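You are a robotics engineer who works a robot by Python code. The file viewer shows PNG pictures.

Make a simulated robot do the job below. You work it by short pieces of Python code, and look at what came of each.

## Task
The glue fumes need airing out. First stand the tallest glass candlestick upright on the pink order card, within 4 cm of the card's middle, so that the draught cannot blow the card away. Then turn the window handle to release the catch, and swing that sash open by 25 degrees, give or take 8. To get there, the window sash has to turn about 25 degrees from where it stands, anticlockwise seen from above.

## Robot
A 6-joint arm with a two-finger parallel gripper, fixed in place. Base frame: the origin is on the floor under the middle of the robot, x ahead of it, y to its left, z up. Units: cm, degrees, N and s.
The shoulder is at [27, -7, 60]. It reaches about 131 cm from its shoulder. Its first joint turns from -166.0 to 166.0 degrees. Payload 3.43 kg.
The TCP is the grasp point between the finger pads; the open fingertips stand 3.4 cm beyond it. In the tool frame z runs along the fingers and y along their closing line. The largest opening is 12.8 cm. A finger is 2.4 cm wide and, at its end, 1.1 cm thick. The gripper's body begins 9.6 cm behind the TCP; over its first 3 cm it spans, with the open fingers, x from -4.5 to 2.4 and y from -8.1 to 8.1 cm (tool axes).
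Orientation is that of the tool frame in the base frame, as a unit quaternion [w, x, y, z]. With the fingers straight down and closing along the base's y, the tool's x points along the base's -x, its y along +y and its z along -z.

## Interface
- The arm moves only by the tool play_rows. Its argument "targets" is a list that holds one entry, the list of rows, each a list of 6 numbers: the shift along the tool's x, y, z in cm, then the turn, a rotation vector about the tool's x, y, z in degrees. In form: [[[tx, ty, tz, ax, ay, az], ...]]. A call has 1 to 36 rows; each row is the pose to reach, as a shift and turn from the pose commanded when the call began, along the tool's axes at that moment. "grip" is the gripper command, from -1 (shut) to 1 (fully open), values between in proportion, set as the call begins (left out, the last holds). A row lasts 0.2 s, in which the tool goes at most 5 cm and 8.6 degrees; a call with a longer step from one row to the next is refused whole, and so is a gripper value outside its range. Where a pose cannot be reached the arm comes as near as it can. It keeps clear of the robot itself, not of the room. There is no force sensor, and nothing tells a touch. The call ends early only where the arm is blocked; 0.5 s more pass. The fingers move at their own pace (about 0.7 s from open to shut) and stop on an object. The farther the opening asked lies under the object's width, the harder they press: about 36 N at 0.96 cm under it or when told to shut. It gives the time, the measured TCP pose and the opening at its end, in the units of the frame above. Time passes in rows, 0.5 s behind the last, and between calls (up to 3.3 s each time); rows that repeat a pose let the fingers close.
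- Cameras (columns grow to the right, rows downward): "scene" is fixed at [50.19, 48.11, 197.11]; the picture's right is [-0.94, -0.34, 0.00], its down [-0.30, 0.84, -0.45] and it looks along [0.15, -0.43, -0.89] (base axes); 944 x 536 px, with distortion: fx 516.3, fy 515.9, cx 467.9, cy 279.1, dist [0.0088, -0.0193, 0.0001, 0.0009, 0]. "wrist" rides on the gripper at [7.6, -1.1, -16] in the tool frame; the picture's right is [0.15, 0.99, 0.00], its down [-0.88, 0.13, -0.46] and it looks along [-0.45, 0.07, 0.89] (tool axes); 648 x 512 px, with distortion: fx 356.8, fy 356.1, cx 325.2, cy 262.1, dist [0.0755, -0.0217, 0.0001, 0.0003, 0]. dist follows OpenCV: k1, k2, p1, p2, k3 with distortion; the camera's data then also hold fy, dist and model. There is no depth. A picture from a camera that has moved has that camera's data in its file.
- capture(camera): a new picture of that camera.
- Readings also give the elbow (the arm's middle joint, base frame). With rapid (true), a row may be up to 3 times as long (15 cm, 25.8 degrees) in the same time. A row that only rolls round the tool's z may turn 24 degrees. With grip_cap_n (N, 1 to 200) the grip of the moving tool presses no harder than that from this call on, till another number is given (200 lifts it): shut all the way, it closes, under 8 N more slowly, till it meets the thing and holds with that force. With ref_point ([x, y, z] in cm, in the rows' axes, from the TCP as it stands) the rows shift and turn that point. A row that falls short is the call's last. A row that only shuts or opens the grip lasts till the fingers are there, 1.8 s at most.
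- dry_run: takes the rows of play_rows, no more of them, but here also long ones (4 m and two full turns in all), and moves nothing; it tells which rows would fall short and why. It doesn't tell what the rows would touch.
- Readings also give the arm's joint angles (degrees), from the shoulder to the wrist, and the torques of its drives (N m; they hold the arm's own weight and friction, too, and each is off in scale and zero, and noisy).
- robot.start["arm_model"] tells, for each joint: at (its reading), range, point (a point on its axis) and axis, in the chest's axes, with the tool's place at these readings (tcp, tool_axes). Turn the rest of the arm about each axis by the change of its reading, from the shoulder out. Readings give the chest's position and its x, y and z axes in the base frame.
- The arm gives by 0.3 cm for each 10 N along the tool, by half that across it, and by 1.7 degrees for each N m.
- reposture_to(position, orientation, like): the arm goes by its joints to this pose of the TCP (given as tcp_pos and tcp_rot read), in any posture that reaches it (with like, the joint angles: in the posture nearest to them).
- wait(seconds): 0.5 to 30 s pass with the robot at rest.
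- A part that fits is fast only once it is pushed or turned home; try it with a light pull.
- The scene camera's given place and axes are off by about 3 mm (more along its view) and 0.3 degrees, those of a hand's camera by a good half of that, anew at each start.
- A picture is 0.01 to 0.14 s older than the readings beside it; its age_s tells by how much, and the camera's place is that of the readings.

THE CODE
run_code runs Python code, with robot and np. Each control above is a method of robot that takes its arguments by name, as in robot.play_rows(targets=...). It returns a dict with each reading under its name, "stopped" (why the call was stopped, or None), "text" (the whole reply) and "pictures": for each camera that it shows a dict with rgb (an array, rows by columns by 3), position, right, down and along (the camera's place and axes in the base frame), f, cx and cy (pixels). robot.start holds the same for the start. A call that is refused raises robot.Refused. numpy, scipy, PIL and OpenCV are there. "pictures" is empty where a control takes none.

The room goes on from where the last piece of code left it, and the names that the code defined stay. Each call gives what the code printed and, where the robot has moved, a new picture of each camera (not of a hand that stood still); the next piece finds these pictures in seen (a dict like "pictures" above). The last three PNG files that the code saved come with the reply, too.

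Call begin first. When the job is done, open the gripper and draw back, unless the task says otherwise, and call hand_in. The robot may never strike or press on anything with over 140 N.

Request:
begin()

```text
The code runs in /workdir/runs/start0.
time: 0.0
tcp_pos: [81.01, 4.64, 92.63]
tcp_rot: [-0.001, 0.0, 1.0, 0.0]
grip_width: 12.8
joint angles: [-12.3, 1.6, 0.0, 92.6, 0.1, 85.7, 12.2]
joint torques: [-0.09, -19.7, -1.17, -10.84, 0.15, 0.05, -0.1]
elbow: [32.81, -5.77, 117.25]
chest position: [27.14, -0.21, 59.87]
chest axes: [[1.0, 0.0, -0.0016], [0.0, 1.0, 0.0004], [0.0016, -0.0004, 1.0]]
at 0 s; pictures: scene, wrist
```

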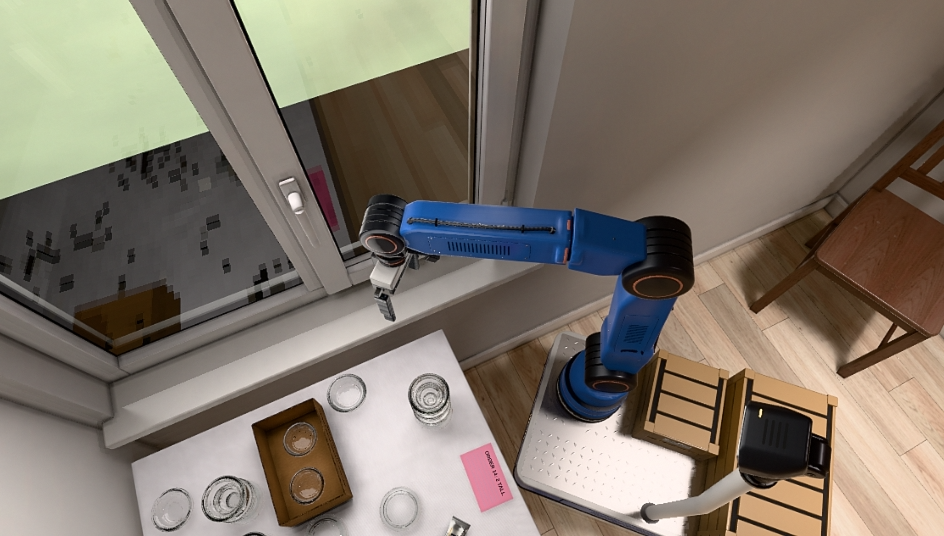

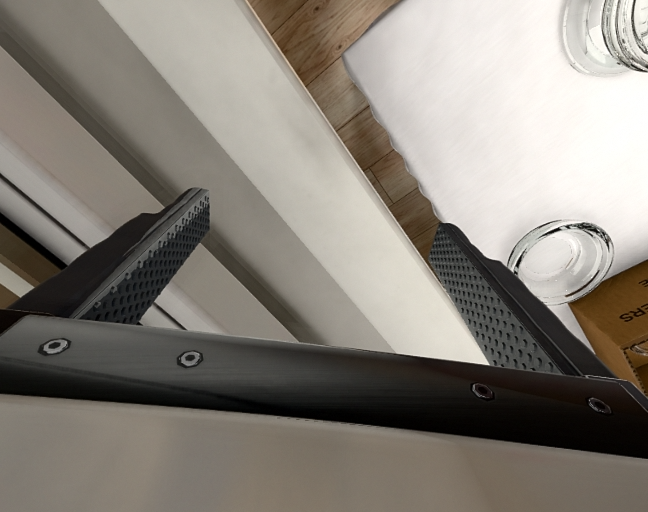

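```python
import numpy as np, cv2
from PIL import Image
s=robot.start
for k,v in s.items():
    if k!='pictures': print(k,':',v)
for k,p in s['pictures'].items():
    print(k,{a:b for a,b in p.items() if a!='rgb'})
im=s['pictures']['scene']['rgb']
Image.fromarray(im[300:536,110:560]).resize((1800,944),Image.LANCZOS).save('a.png')
Image.fromarray(im[100:340,200:480]).resize((1120,960),Image.LANCZOS).save('b.png')
```

```text
stopped : None
text : time: 0.0
tcp_pos: [81.01, 4.64, 92.63]
tcp_rot: [-0.001, 0.0, 1.0, 0.0]
grip_width: 12.8
joint angles: [-12.3, 1.6, 0.0, 92.6, 0.1, 85.7, 12.2]
joint torques: [-0.09, -19.7, -1.17, -10.84, 0.15, 0.05, -0.1]
elbow: [32.81, -5.77, 117.25]
chest position: [27.14, -0.21, 59.87]
chest axes: [[1.0, 0.0, -0.0016], [0.0, 1.0, 0.0004], [0.0016, -0.0004, 1.0]]
time : 0.0
tcp_pos : [81.01, 4.64, 92.63]
tcp_rot : [-0.001, 0.0, 1.0, 0.0]
grip_width : 12.8
joint angles : [-12.3, 1.6, 0.0, 92.6, 0.1, 85.7, 12.2]
joint torques : [-0.09, -19.7, -1.17, -10.84, 0.15, 0.05, -0.1]
elbow : [32.81, -5.77, 117.25]
chest position : [27.14, -0.21, 59.87]
chest axes : [[1.0, 0.0, -0.0016], [0.0, 1.0, 0.0004], [0.0016, -0.0004, 1.0]]
arm_model : {'at': [-12.28, 1.6, 0.0, 92.56, 0.07, 85.68, 12.23], 'range': [[-164.0, 164.0], [-84.0, 118.0], [0.0, 0.0], [2.0, 147.0], [-164.0, 164.0], [-115.0, 115.0], [-172.0, 172.0]], 'point': [[-0.07, -6.98, -16.33], [-0.09, -6.97, 0.17], [0.35, -6.86, 17.33], [5.76, -5.66, 57.27], [21.28, -2.28, 60.63], [53.6, 4.75, 58.27], [53.63, 4.76, 51.27]], 'axis': [[0.0016, -0.0004, -1.0], [-0.2126, 0.9771, -0.0008], [0.0, 0.0, 0.0], [-0.2126, 0.9771, -0.0008], [0.9747, 0.212, -0.0712], [-0.2125, 0.9772, 0.0005], [0.004, 0.0014, -1.0]], 'slides': [False, False, False, False, False, False, False], 'tcp': [53.7, 4.79, 33.18], 'tool_axes':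 [[-1.0, -0.0007, -0.004], [-0.0007, 1.0, 0.0014], [0.004, 0.0014, -1.0]]}
scene {'position': array([ 50.19,  48.11, 197.11]), 'right': array([-0.9417, -0.3363,  0.    ]), 'down': array([-0.2996,  0.8388, -0.4546]), 'along': array([ 0.1529, -0.4281, -0.8907]), 'f': 516.3, 'cx': 467.9, 'cy': 279.1, 'fy': 515.9, 'dist': array([ 0.0088, -0.0193,  0.0001,  0.0009,  0.    ]), 'model': 'radial', 'age_s': 0.111}
wrist {'position': array([ 73.39,   3.69, 108.6 ]), 'right': array([-0.1479,  0.989 ,  0.002 ]), 'down': array([0.88  , 0.1307, 0.4568]), 'along': array([ 0.4515,  0.0694, -0.8896]), 'f': 356.8, 'cx': 325.2, 'cy': 262.1, 'fy': 356.1, 'dist': array([ 0.0755, -0.0217,  0.0001,  0.0003,  0.    ]), 'model': 'radial', 'age_s': 0.024}
at 0 s; pictures: a.png, b.png
```

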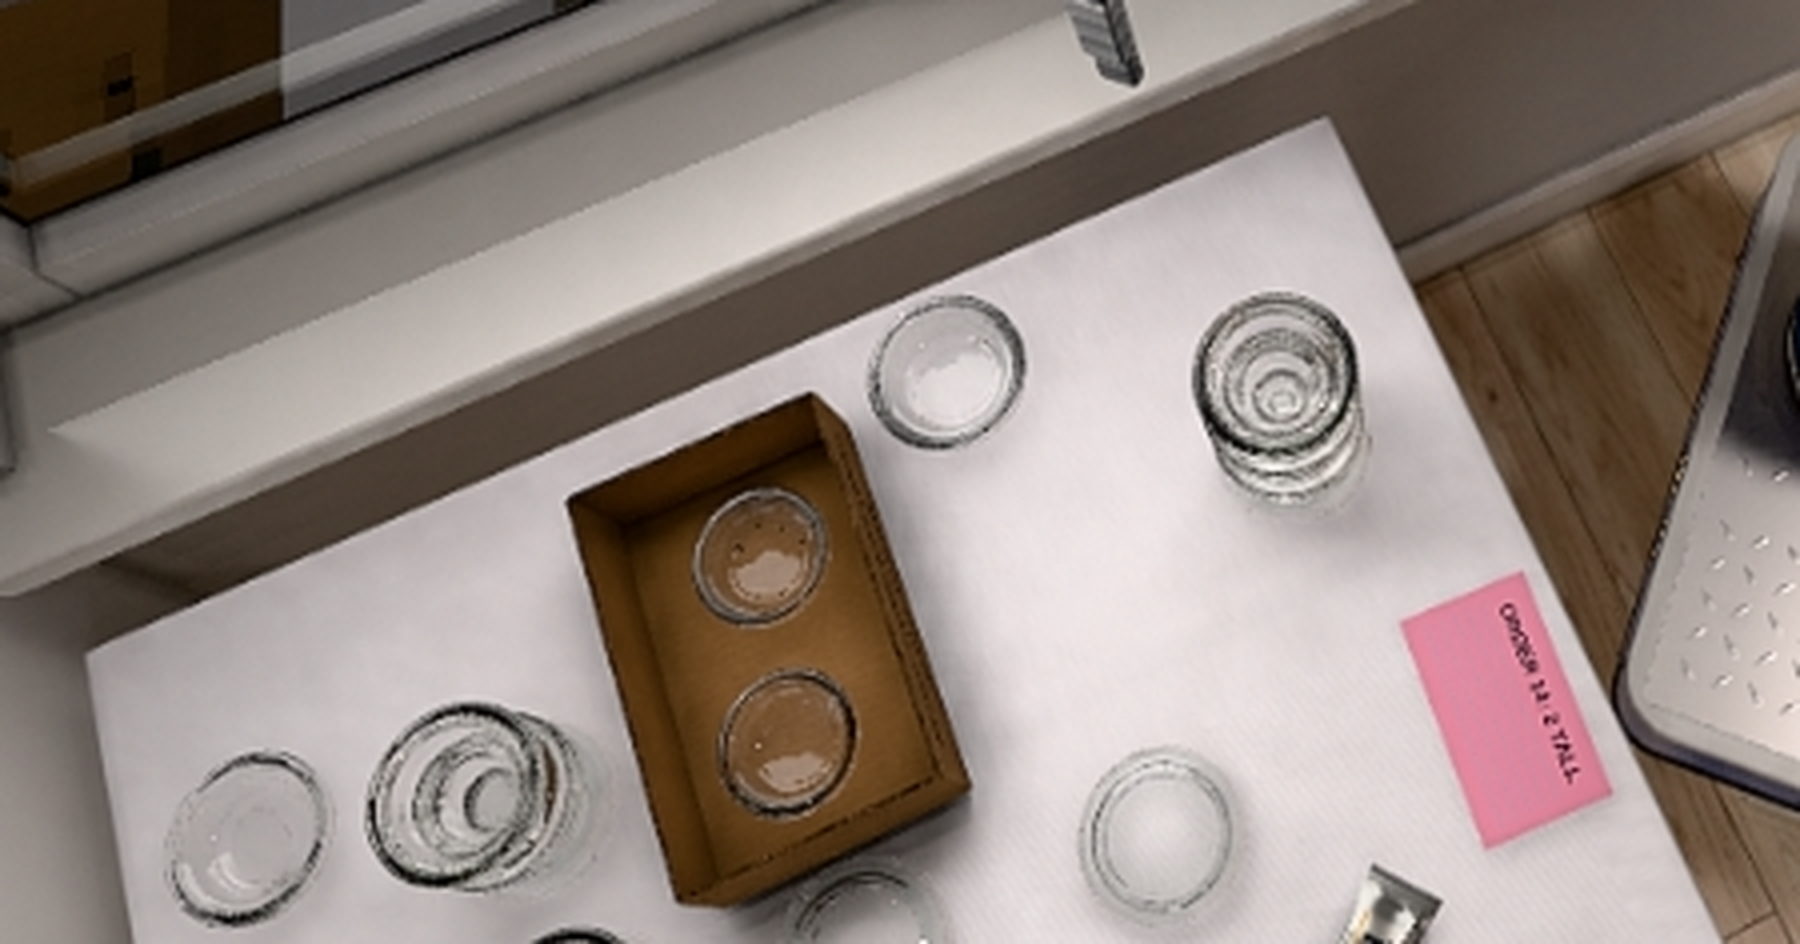

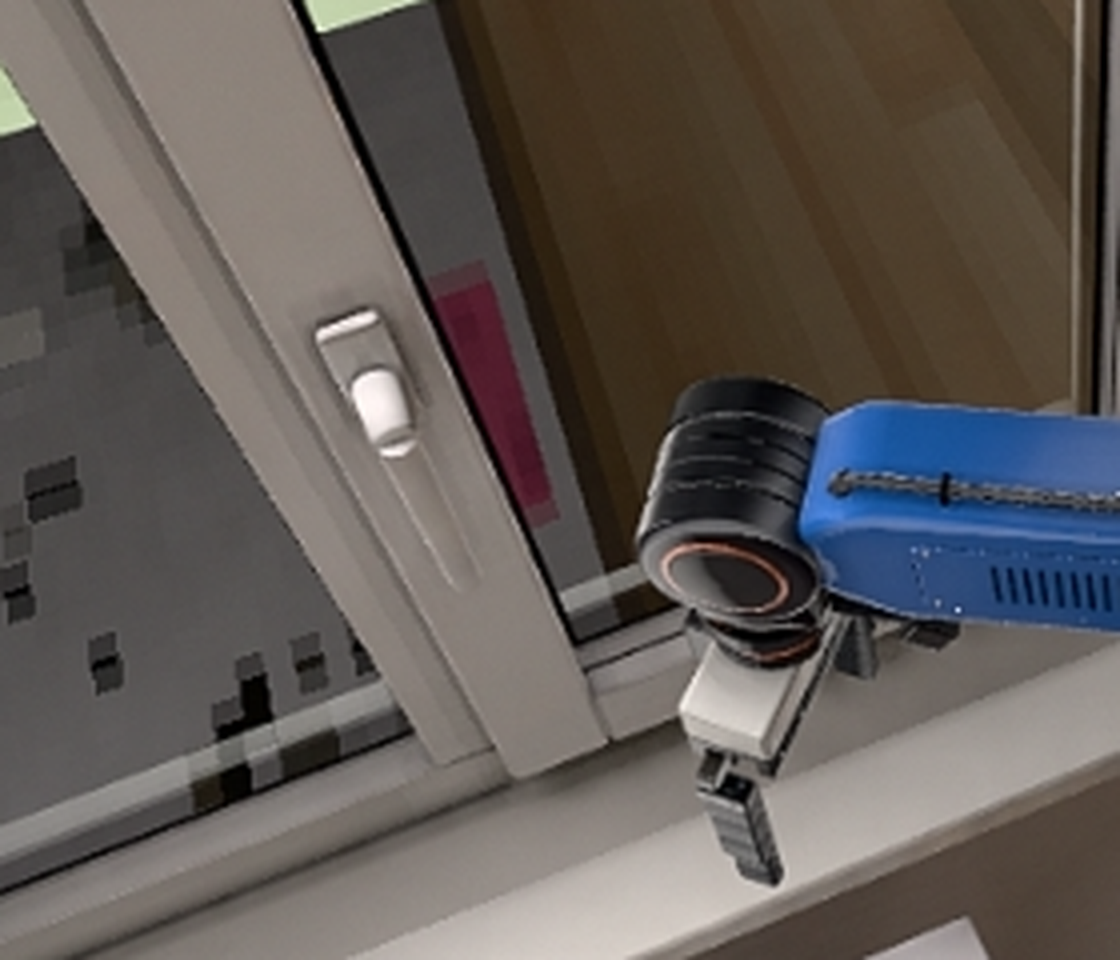

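```python
from scipy.spatial.transform import Rotation as R, Slerp
np.set_printoptions(precision=2,suppress=True)
def K(p): return np.array([[p['f'],0,p['cx']],[0,p['fy'],p['cy']],[0,0,1.]])
def Rc(p): 
    M=np.array([p['right'],p['down'],p['along']],float).T
    U,_,Vt=np.linalg.svd(M); return U@Vt
def ray(p,u,v):
    n=cv2.undistortPoints(np.array([[[u,v]]],float),K(p),np.array(p['dist'],float))[0,0]
    d=Rc(p)@np.array([n[0],n[1],1.]); return np.array(p['position'],float),d/np.linalg.norm(d)
def proj(p,P):
    P=np.atleast_2d(np.array(P,float)); Q=(P-p['position'])@Rc(p)
    uv,_=cv2.projectPoints(Q,np.zeros(3),np.zeros(3),K(p),np.array(p['dist'],float)); return uv[:,0]
def onz(p,u,v,z):
    o,d=ray(p,u,v); return o+d*(z-o[2])/d[2]
def onplane(p,u,v,P0,n):
    o,d=ray(p,u,v); return o+d*((np.array(P0)-o)@n)/(d@n)
def tri(obs):
    A=np.zeros((3,3));b=np.zeros(3);rs=[]
    for p,u,v in obs:
        o,d=ray(p,u,v);M=np.eye(3)-np.outer(d,d);A+=M;b+=M@o;rs.append((o,M))
    X=np.linalg.solve(A,b); return X,np.array([np.linalg.norm(M@(X-o)) for o,M in rs])
def crop(p,u0,v0,u1,v1,k,name,grid=20):
    im=p['rgb'] if isinstance(p,dict) else p
    u0=max(0,u0);v0=max(0,v0);u1=min(im.shape[1],u1);v1=min(im.shape[0],v1)
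    c=cv2.resize(np.ascontiguousarray(im[v0:v1,u0:u1]),None,fx=k,fy=k,interpolation=cv2.INTER_CUBIC)
    if grid:
        for u in range((u0//grid+1)*grid,u1,grid):
            x=int((u-u0+.5)*k); cv2.line(c,(x,0),(x,10),(255,0,0),1); cv2.putText(c,str(u),(x-12,22),0,.4,(255,0,0),1)
        for v in range((v0//grid+1)*grid,v1,grid):
            y=int((v-v0+.5)*k); cv2.line(c,(0,y),(10,y),(255,0,0),1); cv2.putText(c,str(v),(12,y+4),0,.4,(255,0,0),1)
    Image.fromarray(c).save(name)
S0=s['pictures']['scene'];W0=s['pictures']['wrist']
print('table corner',tri([(S0,441.5,329),(W0,343,56)]))
print('bowl',tri([(S0,346.5,392.5),(W0,561,260)]))
for z in [45,50,55,60]:
    print(z,[onz(S0,*q,z) for q in [(441.5,329),(131.5,463),(539,535),(486,477),(429,393),(224,499)]])
```

```text
table corner (array([72.18,  5.13, 75.86]), array([0.39, 0.39]))
bowl (array([86.53, 28.35, 77.58]), array([0.85, 0.85]))
45 [array([78.2 , -5.56, 45.  ]), array([145.71,  61.3 ,  45.  ]), array([33.18, 40.1 , 45.  ]), array([50.94, 31.2 , 45.  ]), array([74.4 , 14.71, 45.  ]), array([116.19,  60.54,  45.  ])]
50 [array([77.27, -3.79, 50.  ]), array([142.57,  60.86,  50.  ]), array([33.74, 40.36, 50.  ]), array([50.91, 31.75, 50.  ]), array([73.61, 15.8 , 50.  ]), array([114.02,  60.13,  50.  ])]
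55 [array([76.35, -2.03, 55.  ]), array([139.43,  60.43,  55.  ]), array([34.3 , 40.62, 55.  ]), array([50.89, 32.31, 55.  ]), array([72.81, 16.9 , 55.  ]), array([111.85,  59.72,  55.  ])]
60 [array([75.43, -0.27, 60.  ]), array([136.29,  60.  ,  60.  ]), array([34.86, 40.89, 60.  ]), array([50.86, 32.86, 60.  ]), array([72.02, 18.  , 60.  ]), array([109.68,  59.31,  60.  ])]
at 0 s; pictures: none, as the robot has not moved
```

```python
def q2R(q): return R.from_quat([q[1],q[2],q[3],q[0]])
def R2q(r): x,y,z,w=r.as_quat(); return [w,x,y,z]
class St: pass
st=St(); st.p=np.array(s['tcp_pos']); st.r=q2R(s['tcp_rot']); st.last=s
def sync(r=None):
    r=r or st.last; st.p=np.array(r['tcp_pos']); st.r=q2R(r['tcp_rot'])
def rows_of(poses):
    return [list(map(float,np.r_[st.r.inv().apply(p-st.p),(st.r.inv()*r).as_rotvec(degrees=True)])) for p,r in poses]
def interp(p,r,ds=3.5,da=7,p0=None,r0=None):
    p0=st.p if p0 is None else p0; r0=st.r if r0 is None else r0
    p=np.array(p,float); rv=(r0.inv()*r).as_rotvec()
    n=max(1,int(np.ceil(max(np.linalg.norm(p-p0)/ds,np.degrees(np.linalg.norm(rv))/da))))
    return [(p0+(p-p0)*i/n,r0*R.from_rotvec(rv*i/n)) for i in range(1,n+1)]
def rep(r):
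    print('t',r['time'],'pos',r['tcp_pos'],'err',np.array(r['tcp_pos'])-st.p,'roterr',(q2R(r['tcp_rot'])*st.r.inv()).as_rotvec(degrees=True),'w',r['grip_width'],'stop',r['stopped'])
    print('  q',r['joint angles'],'tq',r['joint torques'],'elbow',r['elbow'])
def play(poses,**kw):
    for i in range(0,len(poses),36):
        ch=poses[i:i+36]
        r=robot.play_rows(targets=[rows_of(ch)],**kw); st.last=r
        st.p,st.r=ch[-1]
        rep(r)
        if r['stopped']:
            print(r['text']); sync(r); raise RuntimeError('stopped')
    return r
def go(p,r=None,ds=3.5,da=7,**kw):
    return play(interp(p,st.r if r is None else r,ds,da),**kw)
def dry(poses):
    r=robot.dry_run(targets=[rows_of(poses)]); print(r['text']); return r
def tool(z,y):
    z=np.array(z,float);z/=np.linalg.norm(z);y=np.array(y,float);y-=z*(y@z);y/=np.linalg.norm(y)
    return R.from_matrix(np.array([np.cross(y,z),y,z]).T)
def down(yaw): # yaw 0: camera on the -x side, looking to +x
    return R.from_euler('z',yaw,degrees=True)*q2R([0,0,1,0])
P={}
def cap(name,cam='wrist'):
    r=robot.capture(camera=cam); P[name]=r['pictures'][cam]; return P[name]
go([81,4.64,112])
cap('w1')
go([70,25,118],down(45))
r=cap('w2')
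Image.fromarray(P['w1']['rgb']).save('a.png')
```

```text
t 2.4 pos [80.64, 4.9, 111.93] err [-0.36  0.26 -0.07] roterr [0. 0. 0.] w 12.8 stop None
  q [-12.4, 6.0, 0.0, 64.1, 0.1, 109.9, 12.4] tq [-0.04, -21.12, -1.07, -9.14, 0.1, -0.07, -0.1] elbow [37.59, -4.71, 116.52]
t 4.7 pos [72.27, 20.16, 116.41] err [ 2.27 -4.84 -1.59] roterr [  0.54  -0.4  -10.92] w 12.8 stop None
  q [-30.9, 5.9, 0.0, 58.2, 0.2, 115.1, -3.1] tq [0.23, -20.25, -1.48, -8.48, 0.23, 0.03, -0.19] elbow [35.75, -1.73, 116.46]
at 5 s; pictures: scene, wrist, a.png
```

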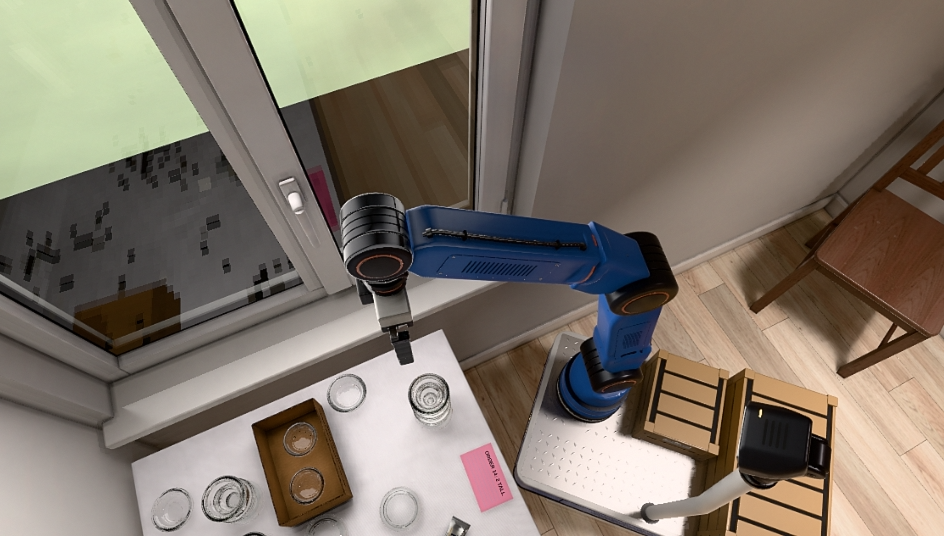

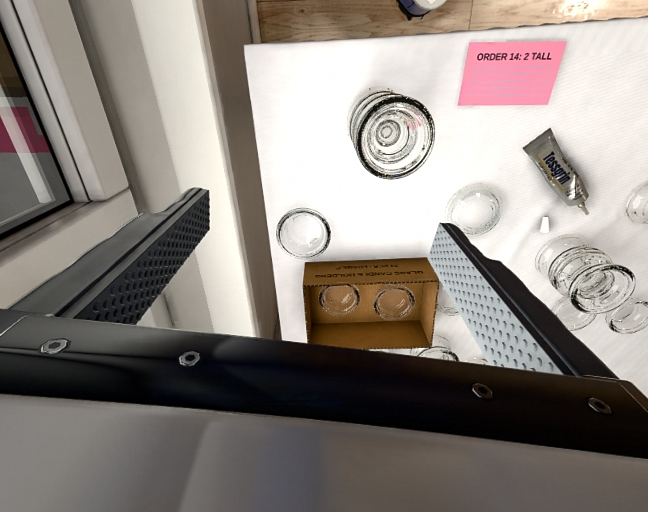

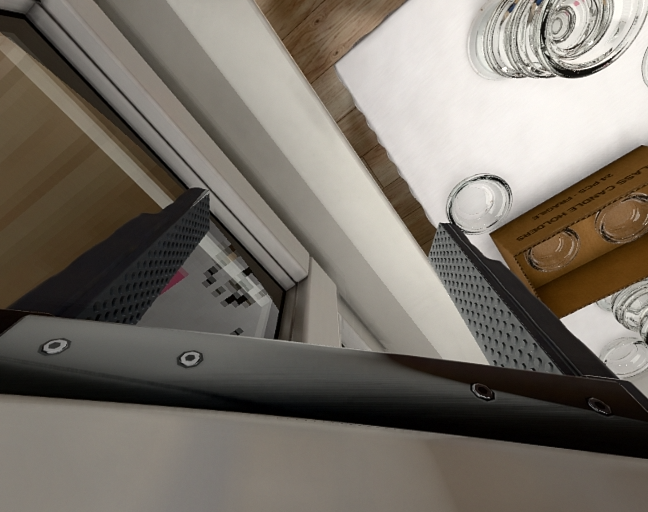

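```python
print(st.last['text']); 
sync()
print(st.r.as_matrix())
def tilt(yaw,t): # fingers lean forward by t degrees
    return down(yaw)*R.from_euler('y',-t,degrees=True)
print(tilt(45,20).as_matrix())
r=dry([(st.p,st.r)])
print(r.keys())
r=dry([(np.array([66,40,118.]),tilt(45,15))])
```

```text
time: 4.7
tcp_pos: [72.27, 20.16, 116.41]
tcp_rot: [0.005, -0.293, 0.956, 0.003]
grip_width: 12.8
joint angles: [-30.9, 5.9, 0.0, 58.2, 0.2, 115.1, -3.1]
joint torques: [0.23, -20.25, -1.48, -8.48, 0.23, 0.03, -0.19]
elbow: [35.75, -1.73, 116.46]
out of reach, approached as far as the arm can: row 6 (row 6: joint 5 at its end (1 is at the shoulder); short by 2.3 cm and 4.0 degrees)
joints allow a turn about the tool's z of: [170.0, -160.0]
chest position: [27.14, -0.18, 59.87]
chest axes: [[1.0, 0.0, -0.0015], [0.0, 1.0, 0.0001], [0.0015, -0.0001, 1.0]]
[[-0.83 -0.56  0.01]
 [-0.56  0.83  0.01]
 [-0.01  0.   -1.  ]]
[[-0.66 -0.71  0.24]
 [-0.66  0.71  0.24]
 [-0.34 -0.   -0.94]]
every row is in reach
dict_keys(['stopped', 'text', 'every row is in reach', 'pictures'])
every row is in reach
at 5 s; pictures: scene, wrist
```

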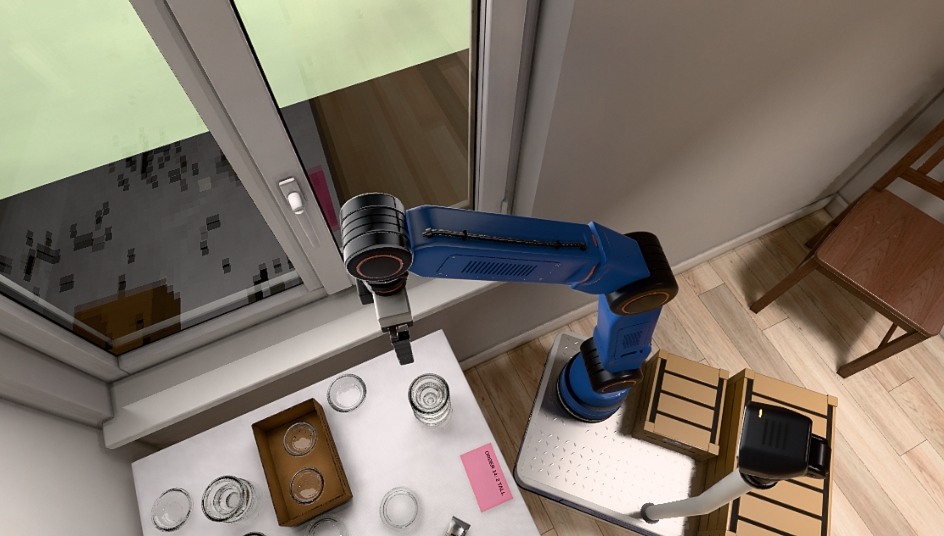

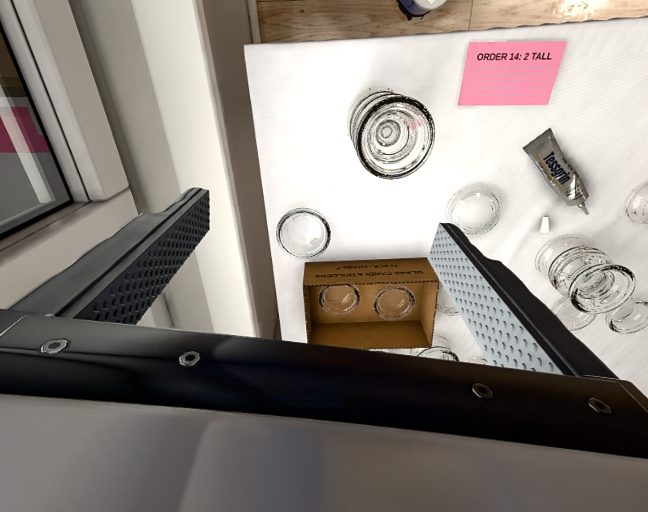

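```python
def play(poses,**kw):
    for i in range(0,len(poses),36):
        ch=poses[i:i+36]
        r=robot.play_rows(targets=[rows_of(ch)],**kw); st.last=r
        st.p,st.r=ch[-1]
        rep(r)
        if r['stopped'] or 'out of reach' in r['text'] or 'blocked' in r['text']:
            print(r['text']); sync(r); raise RuntimeError('stopped')
    return r
go([66,42,118],tilt(45,15))
cap('w3')
crop(P['w3'],0,0,648,380,2.5,'a.png',40)
```

```text
t 6.6 pos [65.96, 41.99, 118.15] err [-0.04 -0.01  0.15] roterr [-0.13 -0.37  0.27] w 12.8 stop None
  q [-52.4, 10.9, 0.0, 50.5, -2.3, 103.5, 6.3] tq [-0.15, -23.92, -0.86, -8.77, 0.1, -0.21, -0.22] elbow [36.17, 5.21, 115.66]
at 7 s; pictures: scene, wrist, a.png
```

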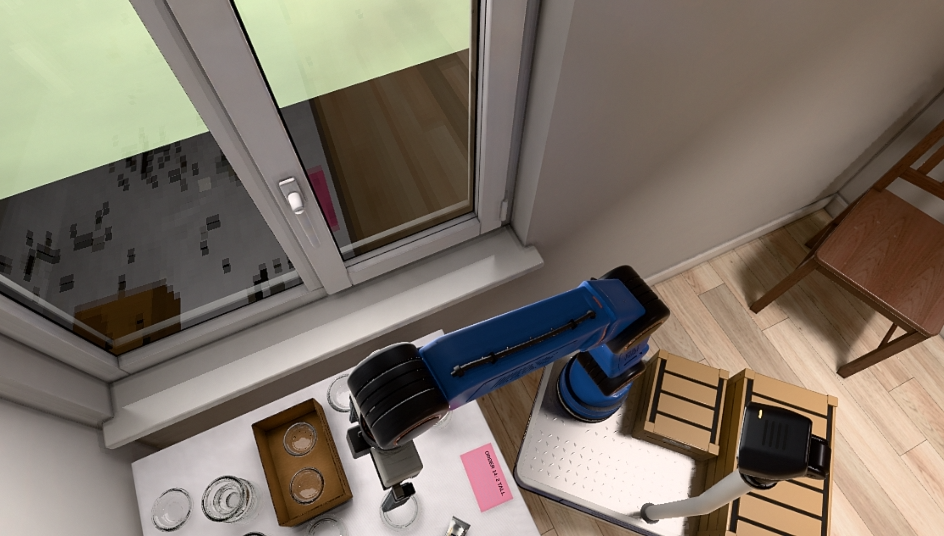

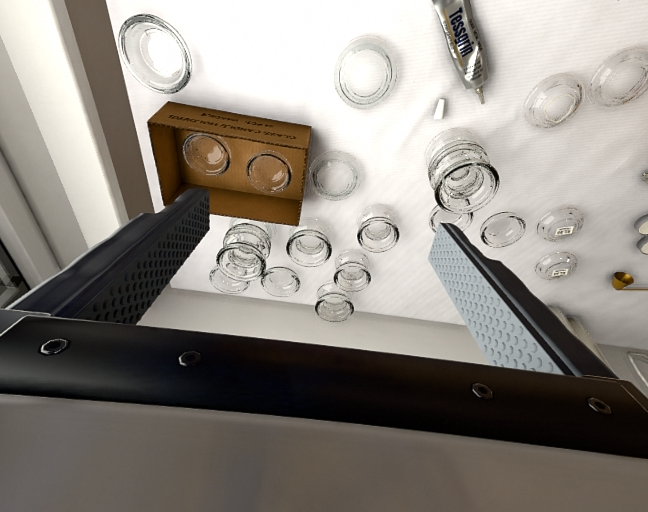

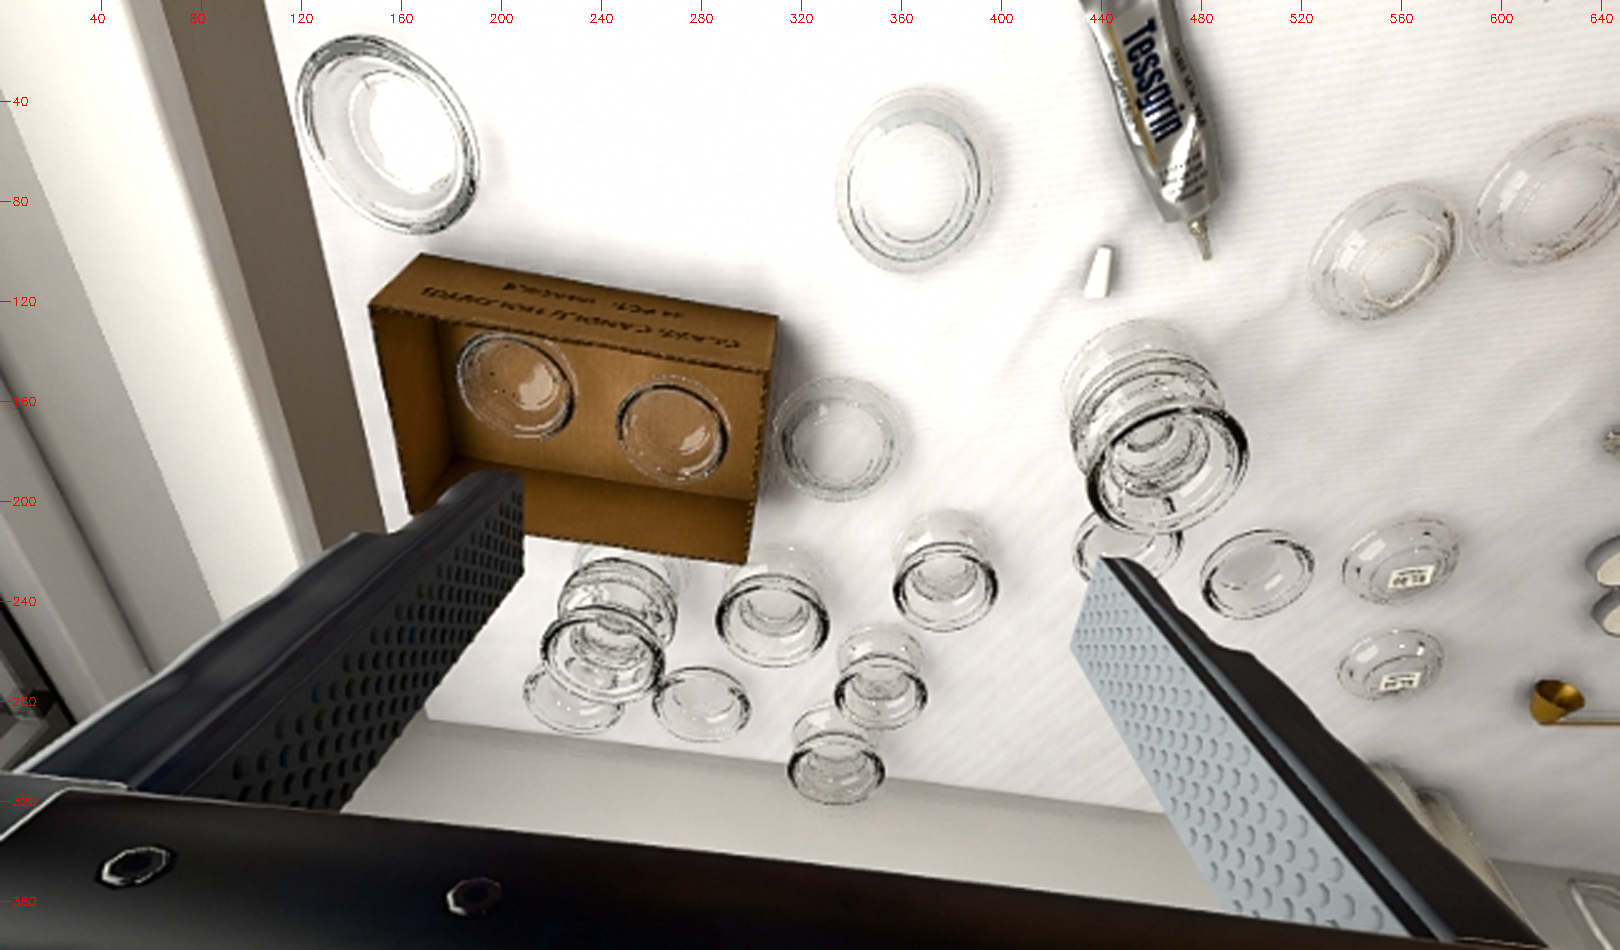

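```python
P['s3']=seen['scene']
go([48,62,118],tilt(55,15))
cap('w4')
crop(P['w4'],0,0,648,380,2.5,'a.png',40)
```

```text
t 8.7 pos [47.92, 61.92, 118.17] err [-0.08 -0.08  0.17] roterr [ 0.07 -0.27  0.28] w 12.8 stop None
  q [-75.1, 27.2, 0.0, 24.4, -5.9, 113.9, 16.8] tq [0.82, -35.48, -1.42, -7.67, 0.1, -0.17, -0.19] elbow [34.61, 22.07, 108.77]
at 9 s; pictures: scene, wrist, a.png
```

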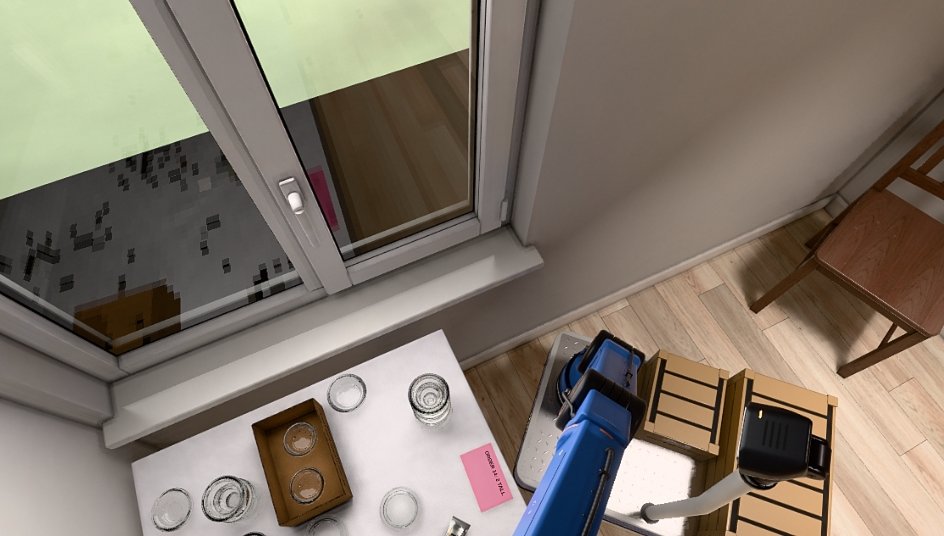

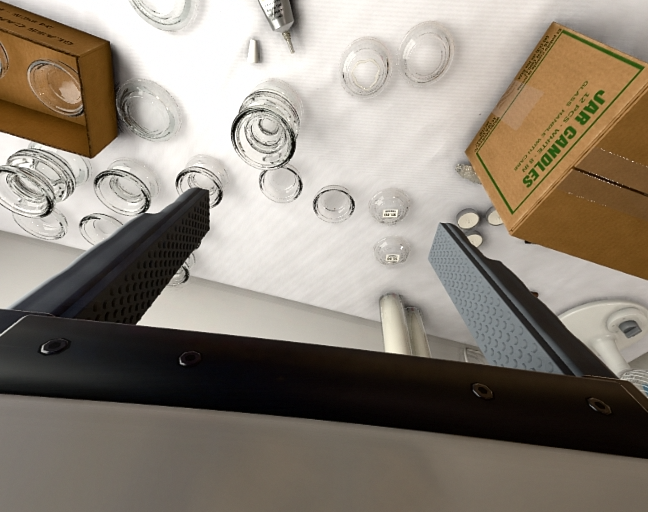

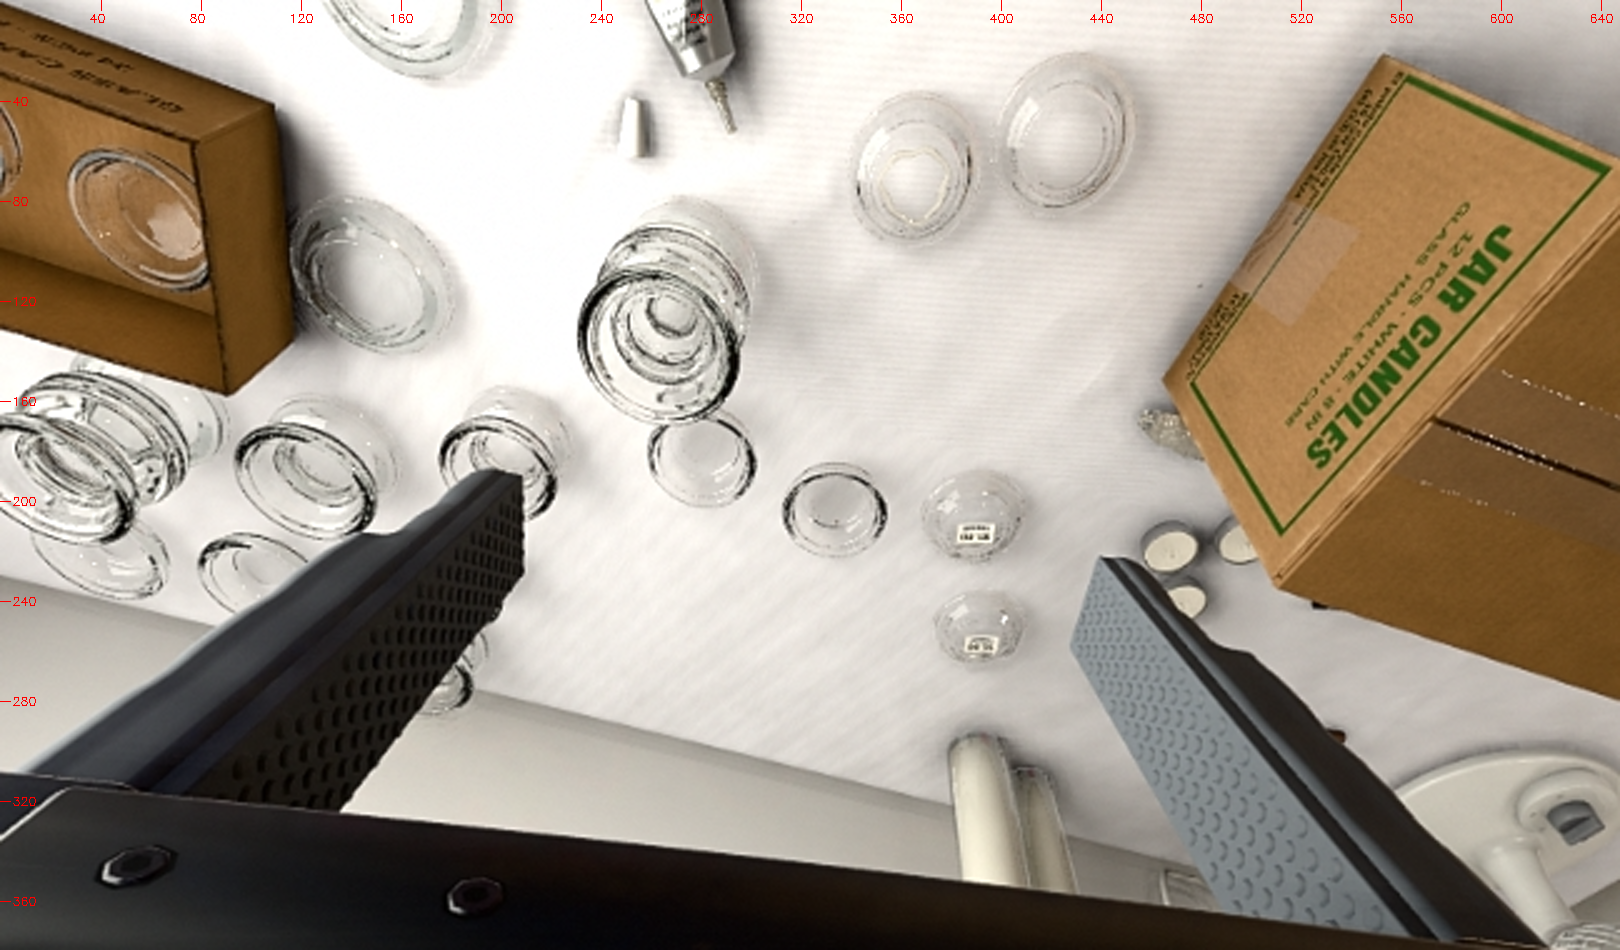

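```python
P['s4']=seen['scene']
print('A',tri([(P['w2'],394.5,136),(S0,429,393),(P['w1'],592,22)]))
print('B',tri([(P['w2'],604,288),(P['w3'],466,186.5),(P['w4'],263,138)]))
print('C',tri([(P['w3'],240.5,260.5),(P['w4'],22,190),(S0,224,499)]))
print('short',tri([(P['w3'],308.5,248),(P['w4'],121,191)]),tri([(P['w3'],377,234),(P['w4'],198,187)]))
for a,b in [((468.5,42),(490,443)),((566,41.5),(512.5,498)),((549,104.5),(481.5,512)),((458,105),(460.5,455))]:
    print('card',tri([(P['w2'],*a),(S0,*b)]))
print('corner',tri([(P['w2'],244,44),(S0,441.5,329),(P['w1'],335,64),(W0,343,56)]))
print('jarbox',onz(P['w4'],553,22,75),onz(P['w4'],465,151,75))
crop(P['w2'],330,20,590,200,5,'a.png')
crop(P['w1'],440,0,648,120,6,'b.png')
crop(P['w2'],500,180,648,350,6,'c.png')
```

```text
A (array([66.44, 24.76, 91.88]), array([0.48, 0.56, 0.12]))
B (array([60.09, 65.1 , 85.68]), array([0.08, 0.08, 0.12]))
C (array([98.97, 57.35, 84.04]), array([0.36, 0.2 , 0.26]))
short (array([88.68, 64.39, 80.41]), array([0.01, 0.01])) (array([76.67, 69.13, 80.08]), array([0.08, 0.08]))
card (array([51.89, 27.13, 75.53]), array([0.47, 0.47]))
card (array([43.66, 36.46, 75.87]), array([0.45, 0.45]))
card (array([49.08, 41.42, 76.16]), array([0.41, 0.41]))
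card (array([57.35, 32.02, 75.97]), array([0.34, 0.34]))
corner (array([71.88,  5.04, 75.92]), array([0.19, 0.7 , 0.43, 0.11]))
jarbox [22.68 72.07 75.  ] [35.8  84.49 75.  ]
at 9 s; pictures: a.png, b.png, c.png
```

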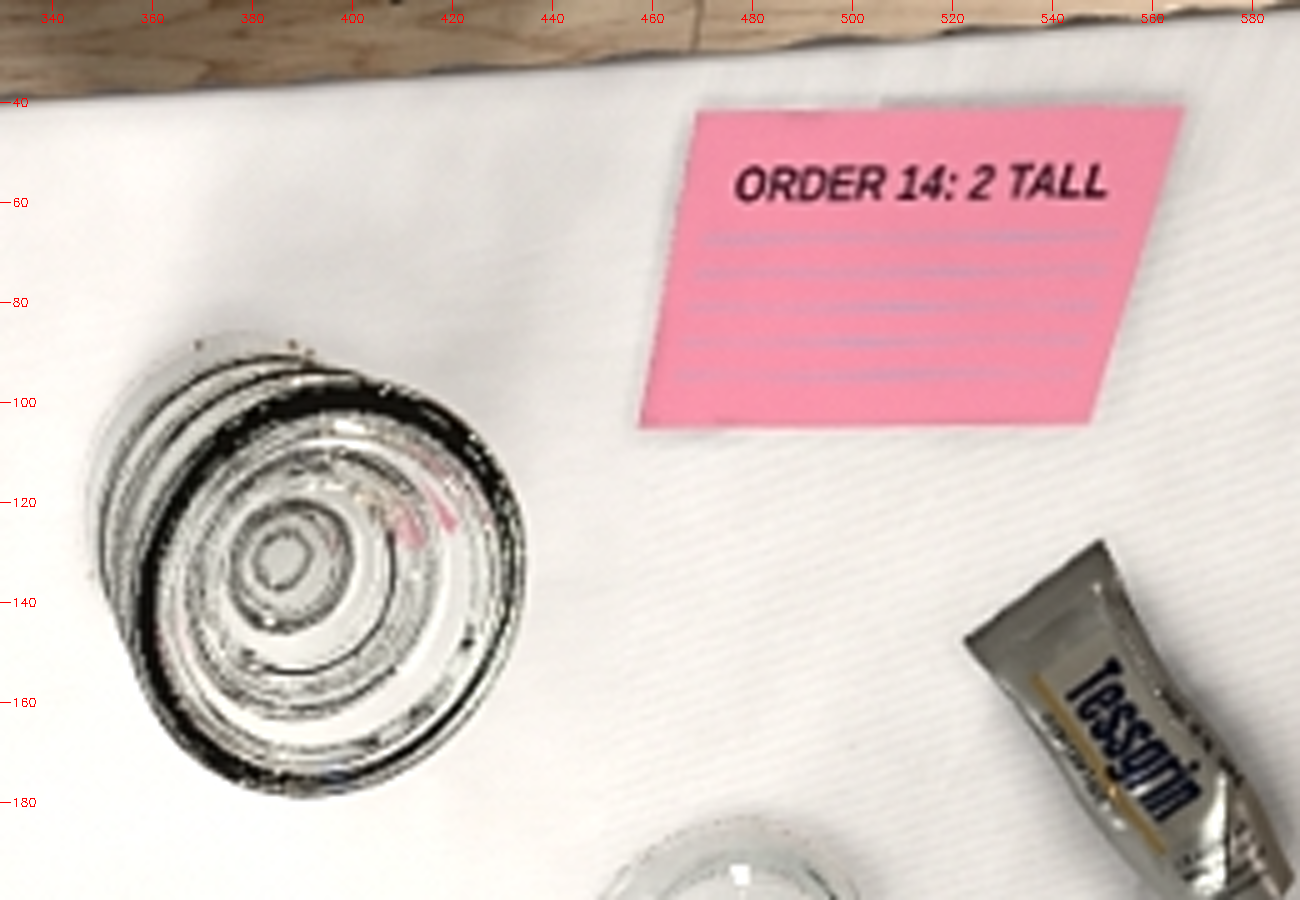

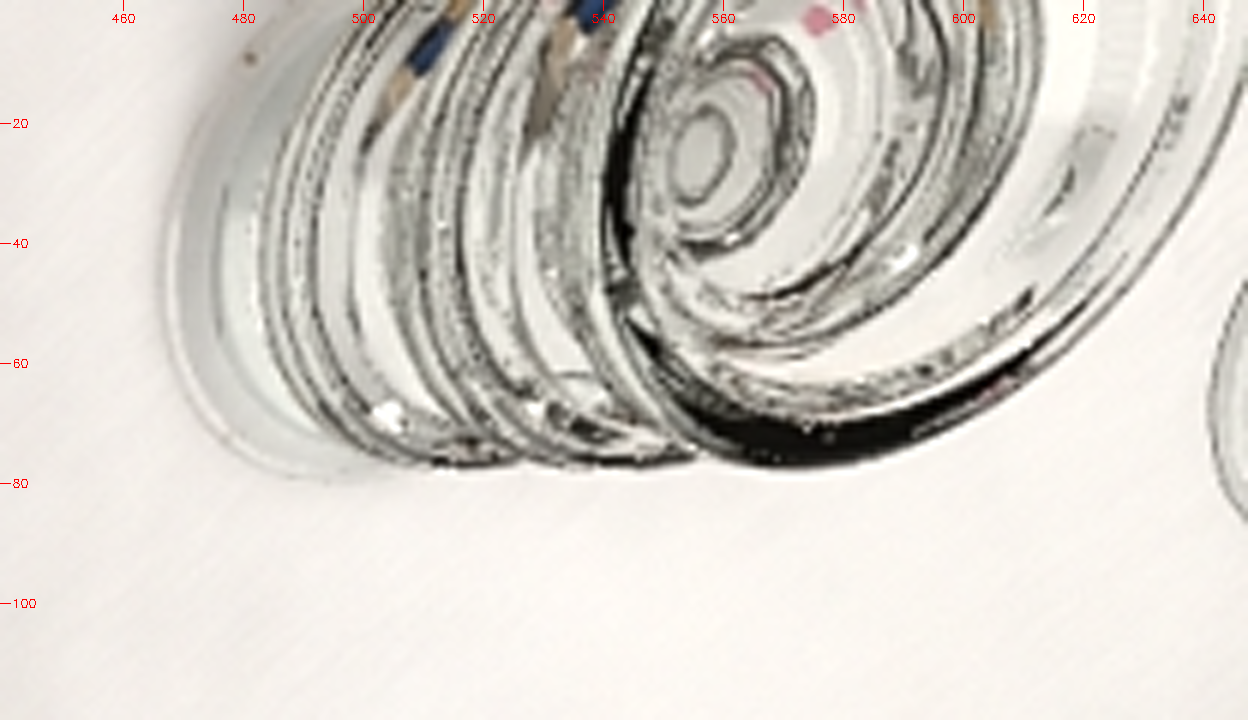

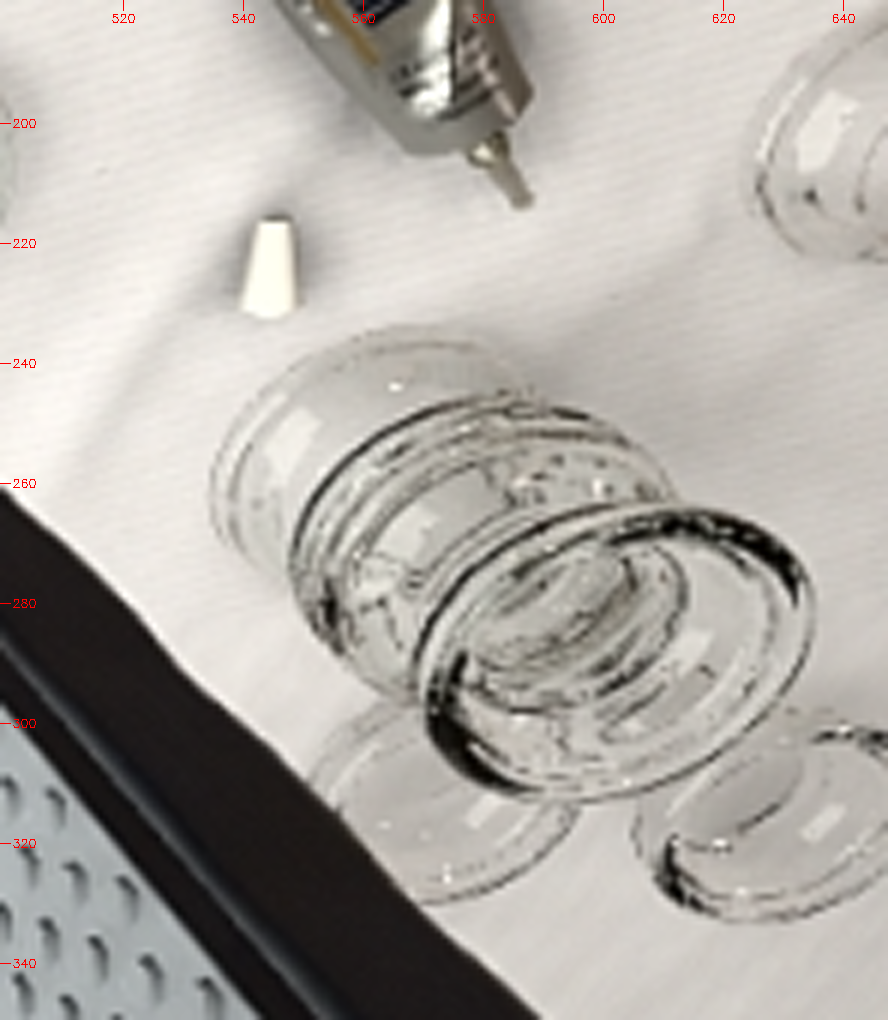

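```python
go([48,66,124],tilt(95,35))
cap('w5')
crop(P['w5'],0,0,648,380,2.5,'a.png',40)
```

```text
t 10.7 pos [47.96, 66.1, 124.03] err [-0.04  0.1   0.03] roterr [-0.3  -0.26  0.36] w 12.8 stop None
  q [-69.4, 25.1, 0.0, 24.6, 14.3, 97.9, -19.9] tq [0.06, -32.77, -1.41, -9.99, 0.2, 0.08, -0.17] elbow [37.02, 19.61, 109.9]
at 11 s; pictures: scene, wrist, a.png
```

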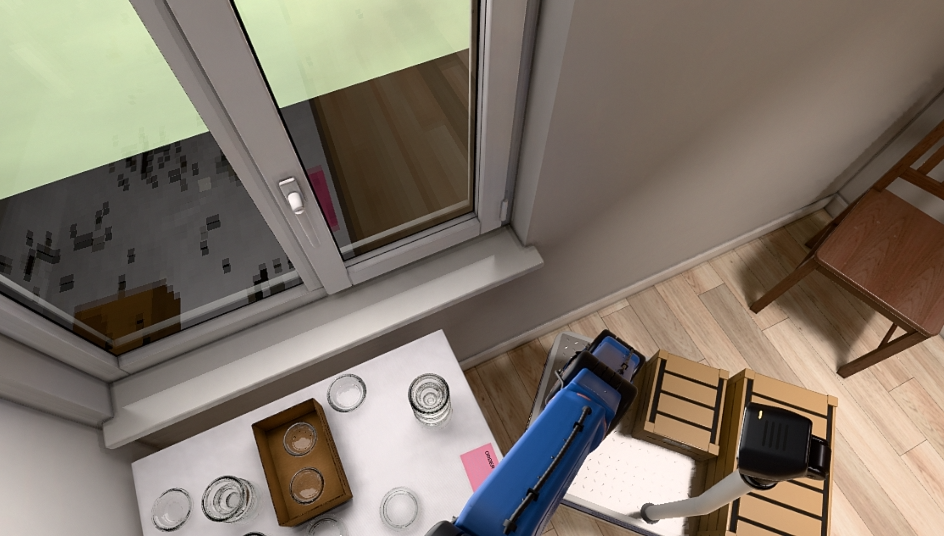

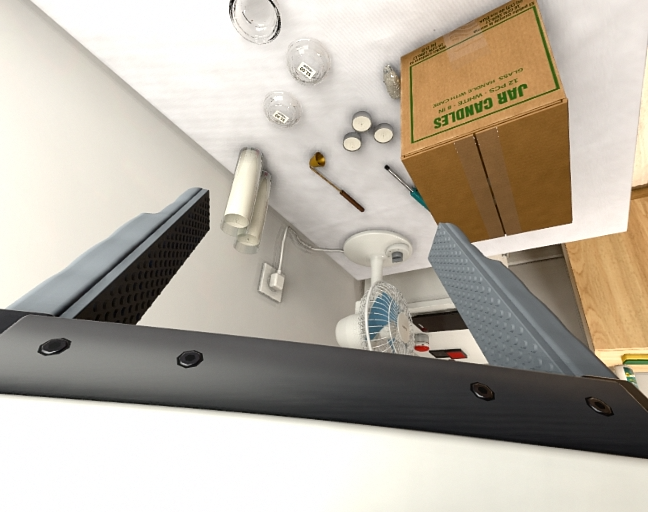

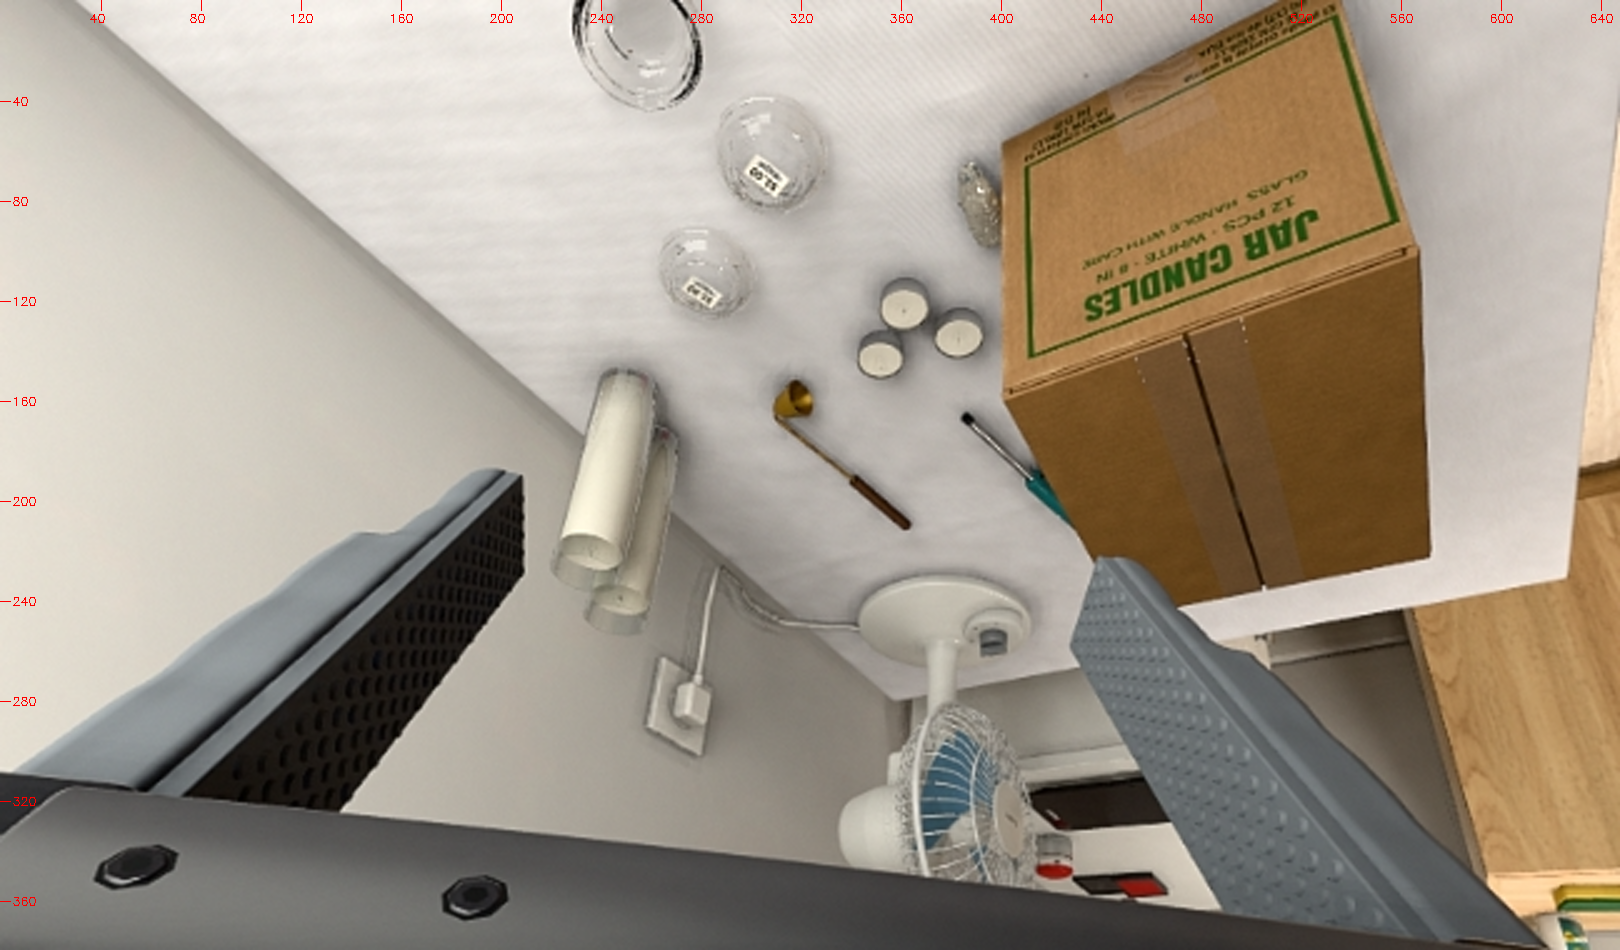

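```python
ps=interp([55,45,118],tilt(20,25))
ps2=interp([52,39,104],tilt(-45,40),p0=ps[-1][0],r0=ps[-1][1])
r=dry(ps+ps2)
if 'every row is in reach' in r['text']:
    play(ps+ps2)
    cap('w6')
    crop(P['w6'],220,60,460,300,5,'a.png',20)
```

```text
every row is in reach
t 15.4 pos [52.07, 38.8, 103.96] err [ 0.07 -0.2  -0.04] roterr [ 0.04 -0.26  0.25] w 12.8 stop None
  q [-76.9, 5.7, 0.0, 81.5, -36.5, 111.7, 113.5] tq [0.56, -21.43, -1.32, -10.69, -0.51, 0.37, -0.13] elbow [29.02, 2.87, 116.49]
at 15 s; pictures: scene, wrist, a.png
```

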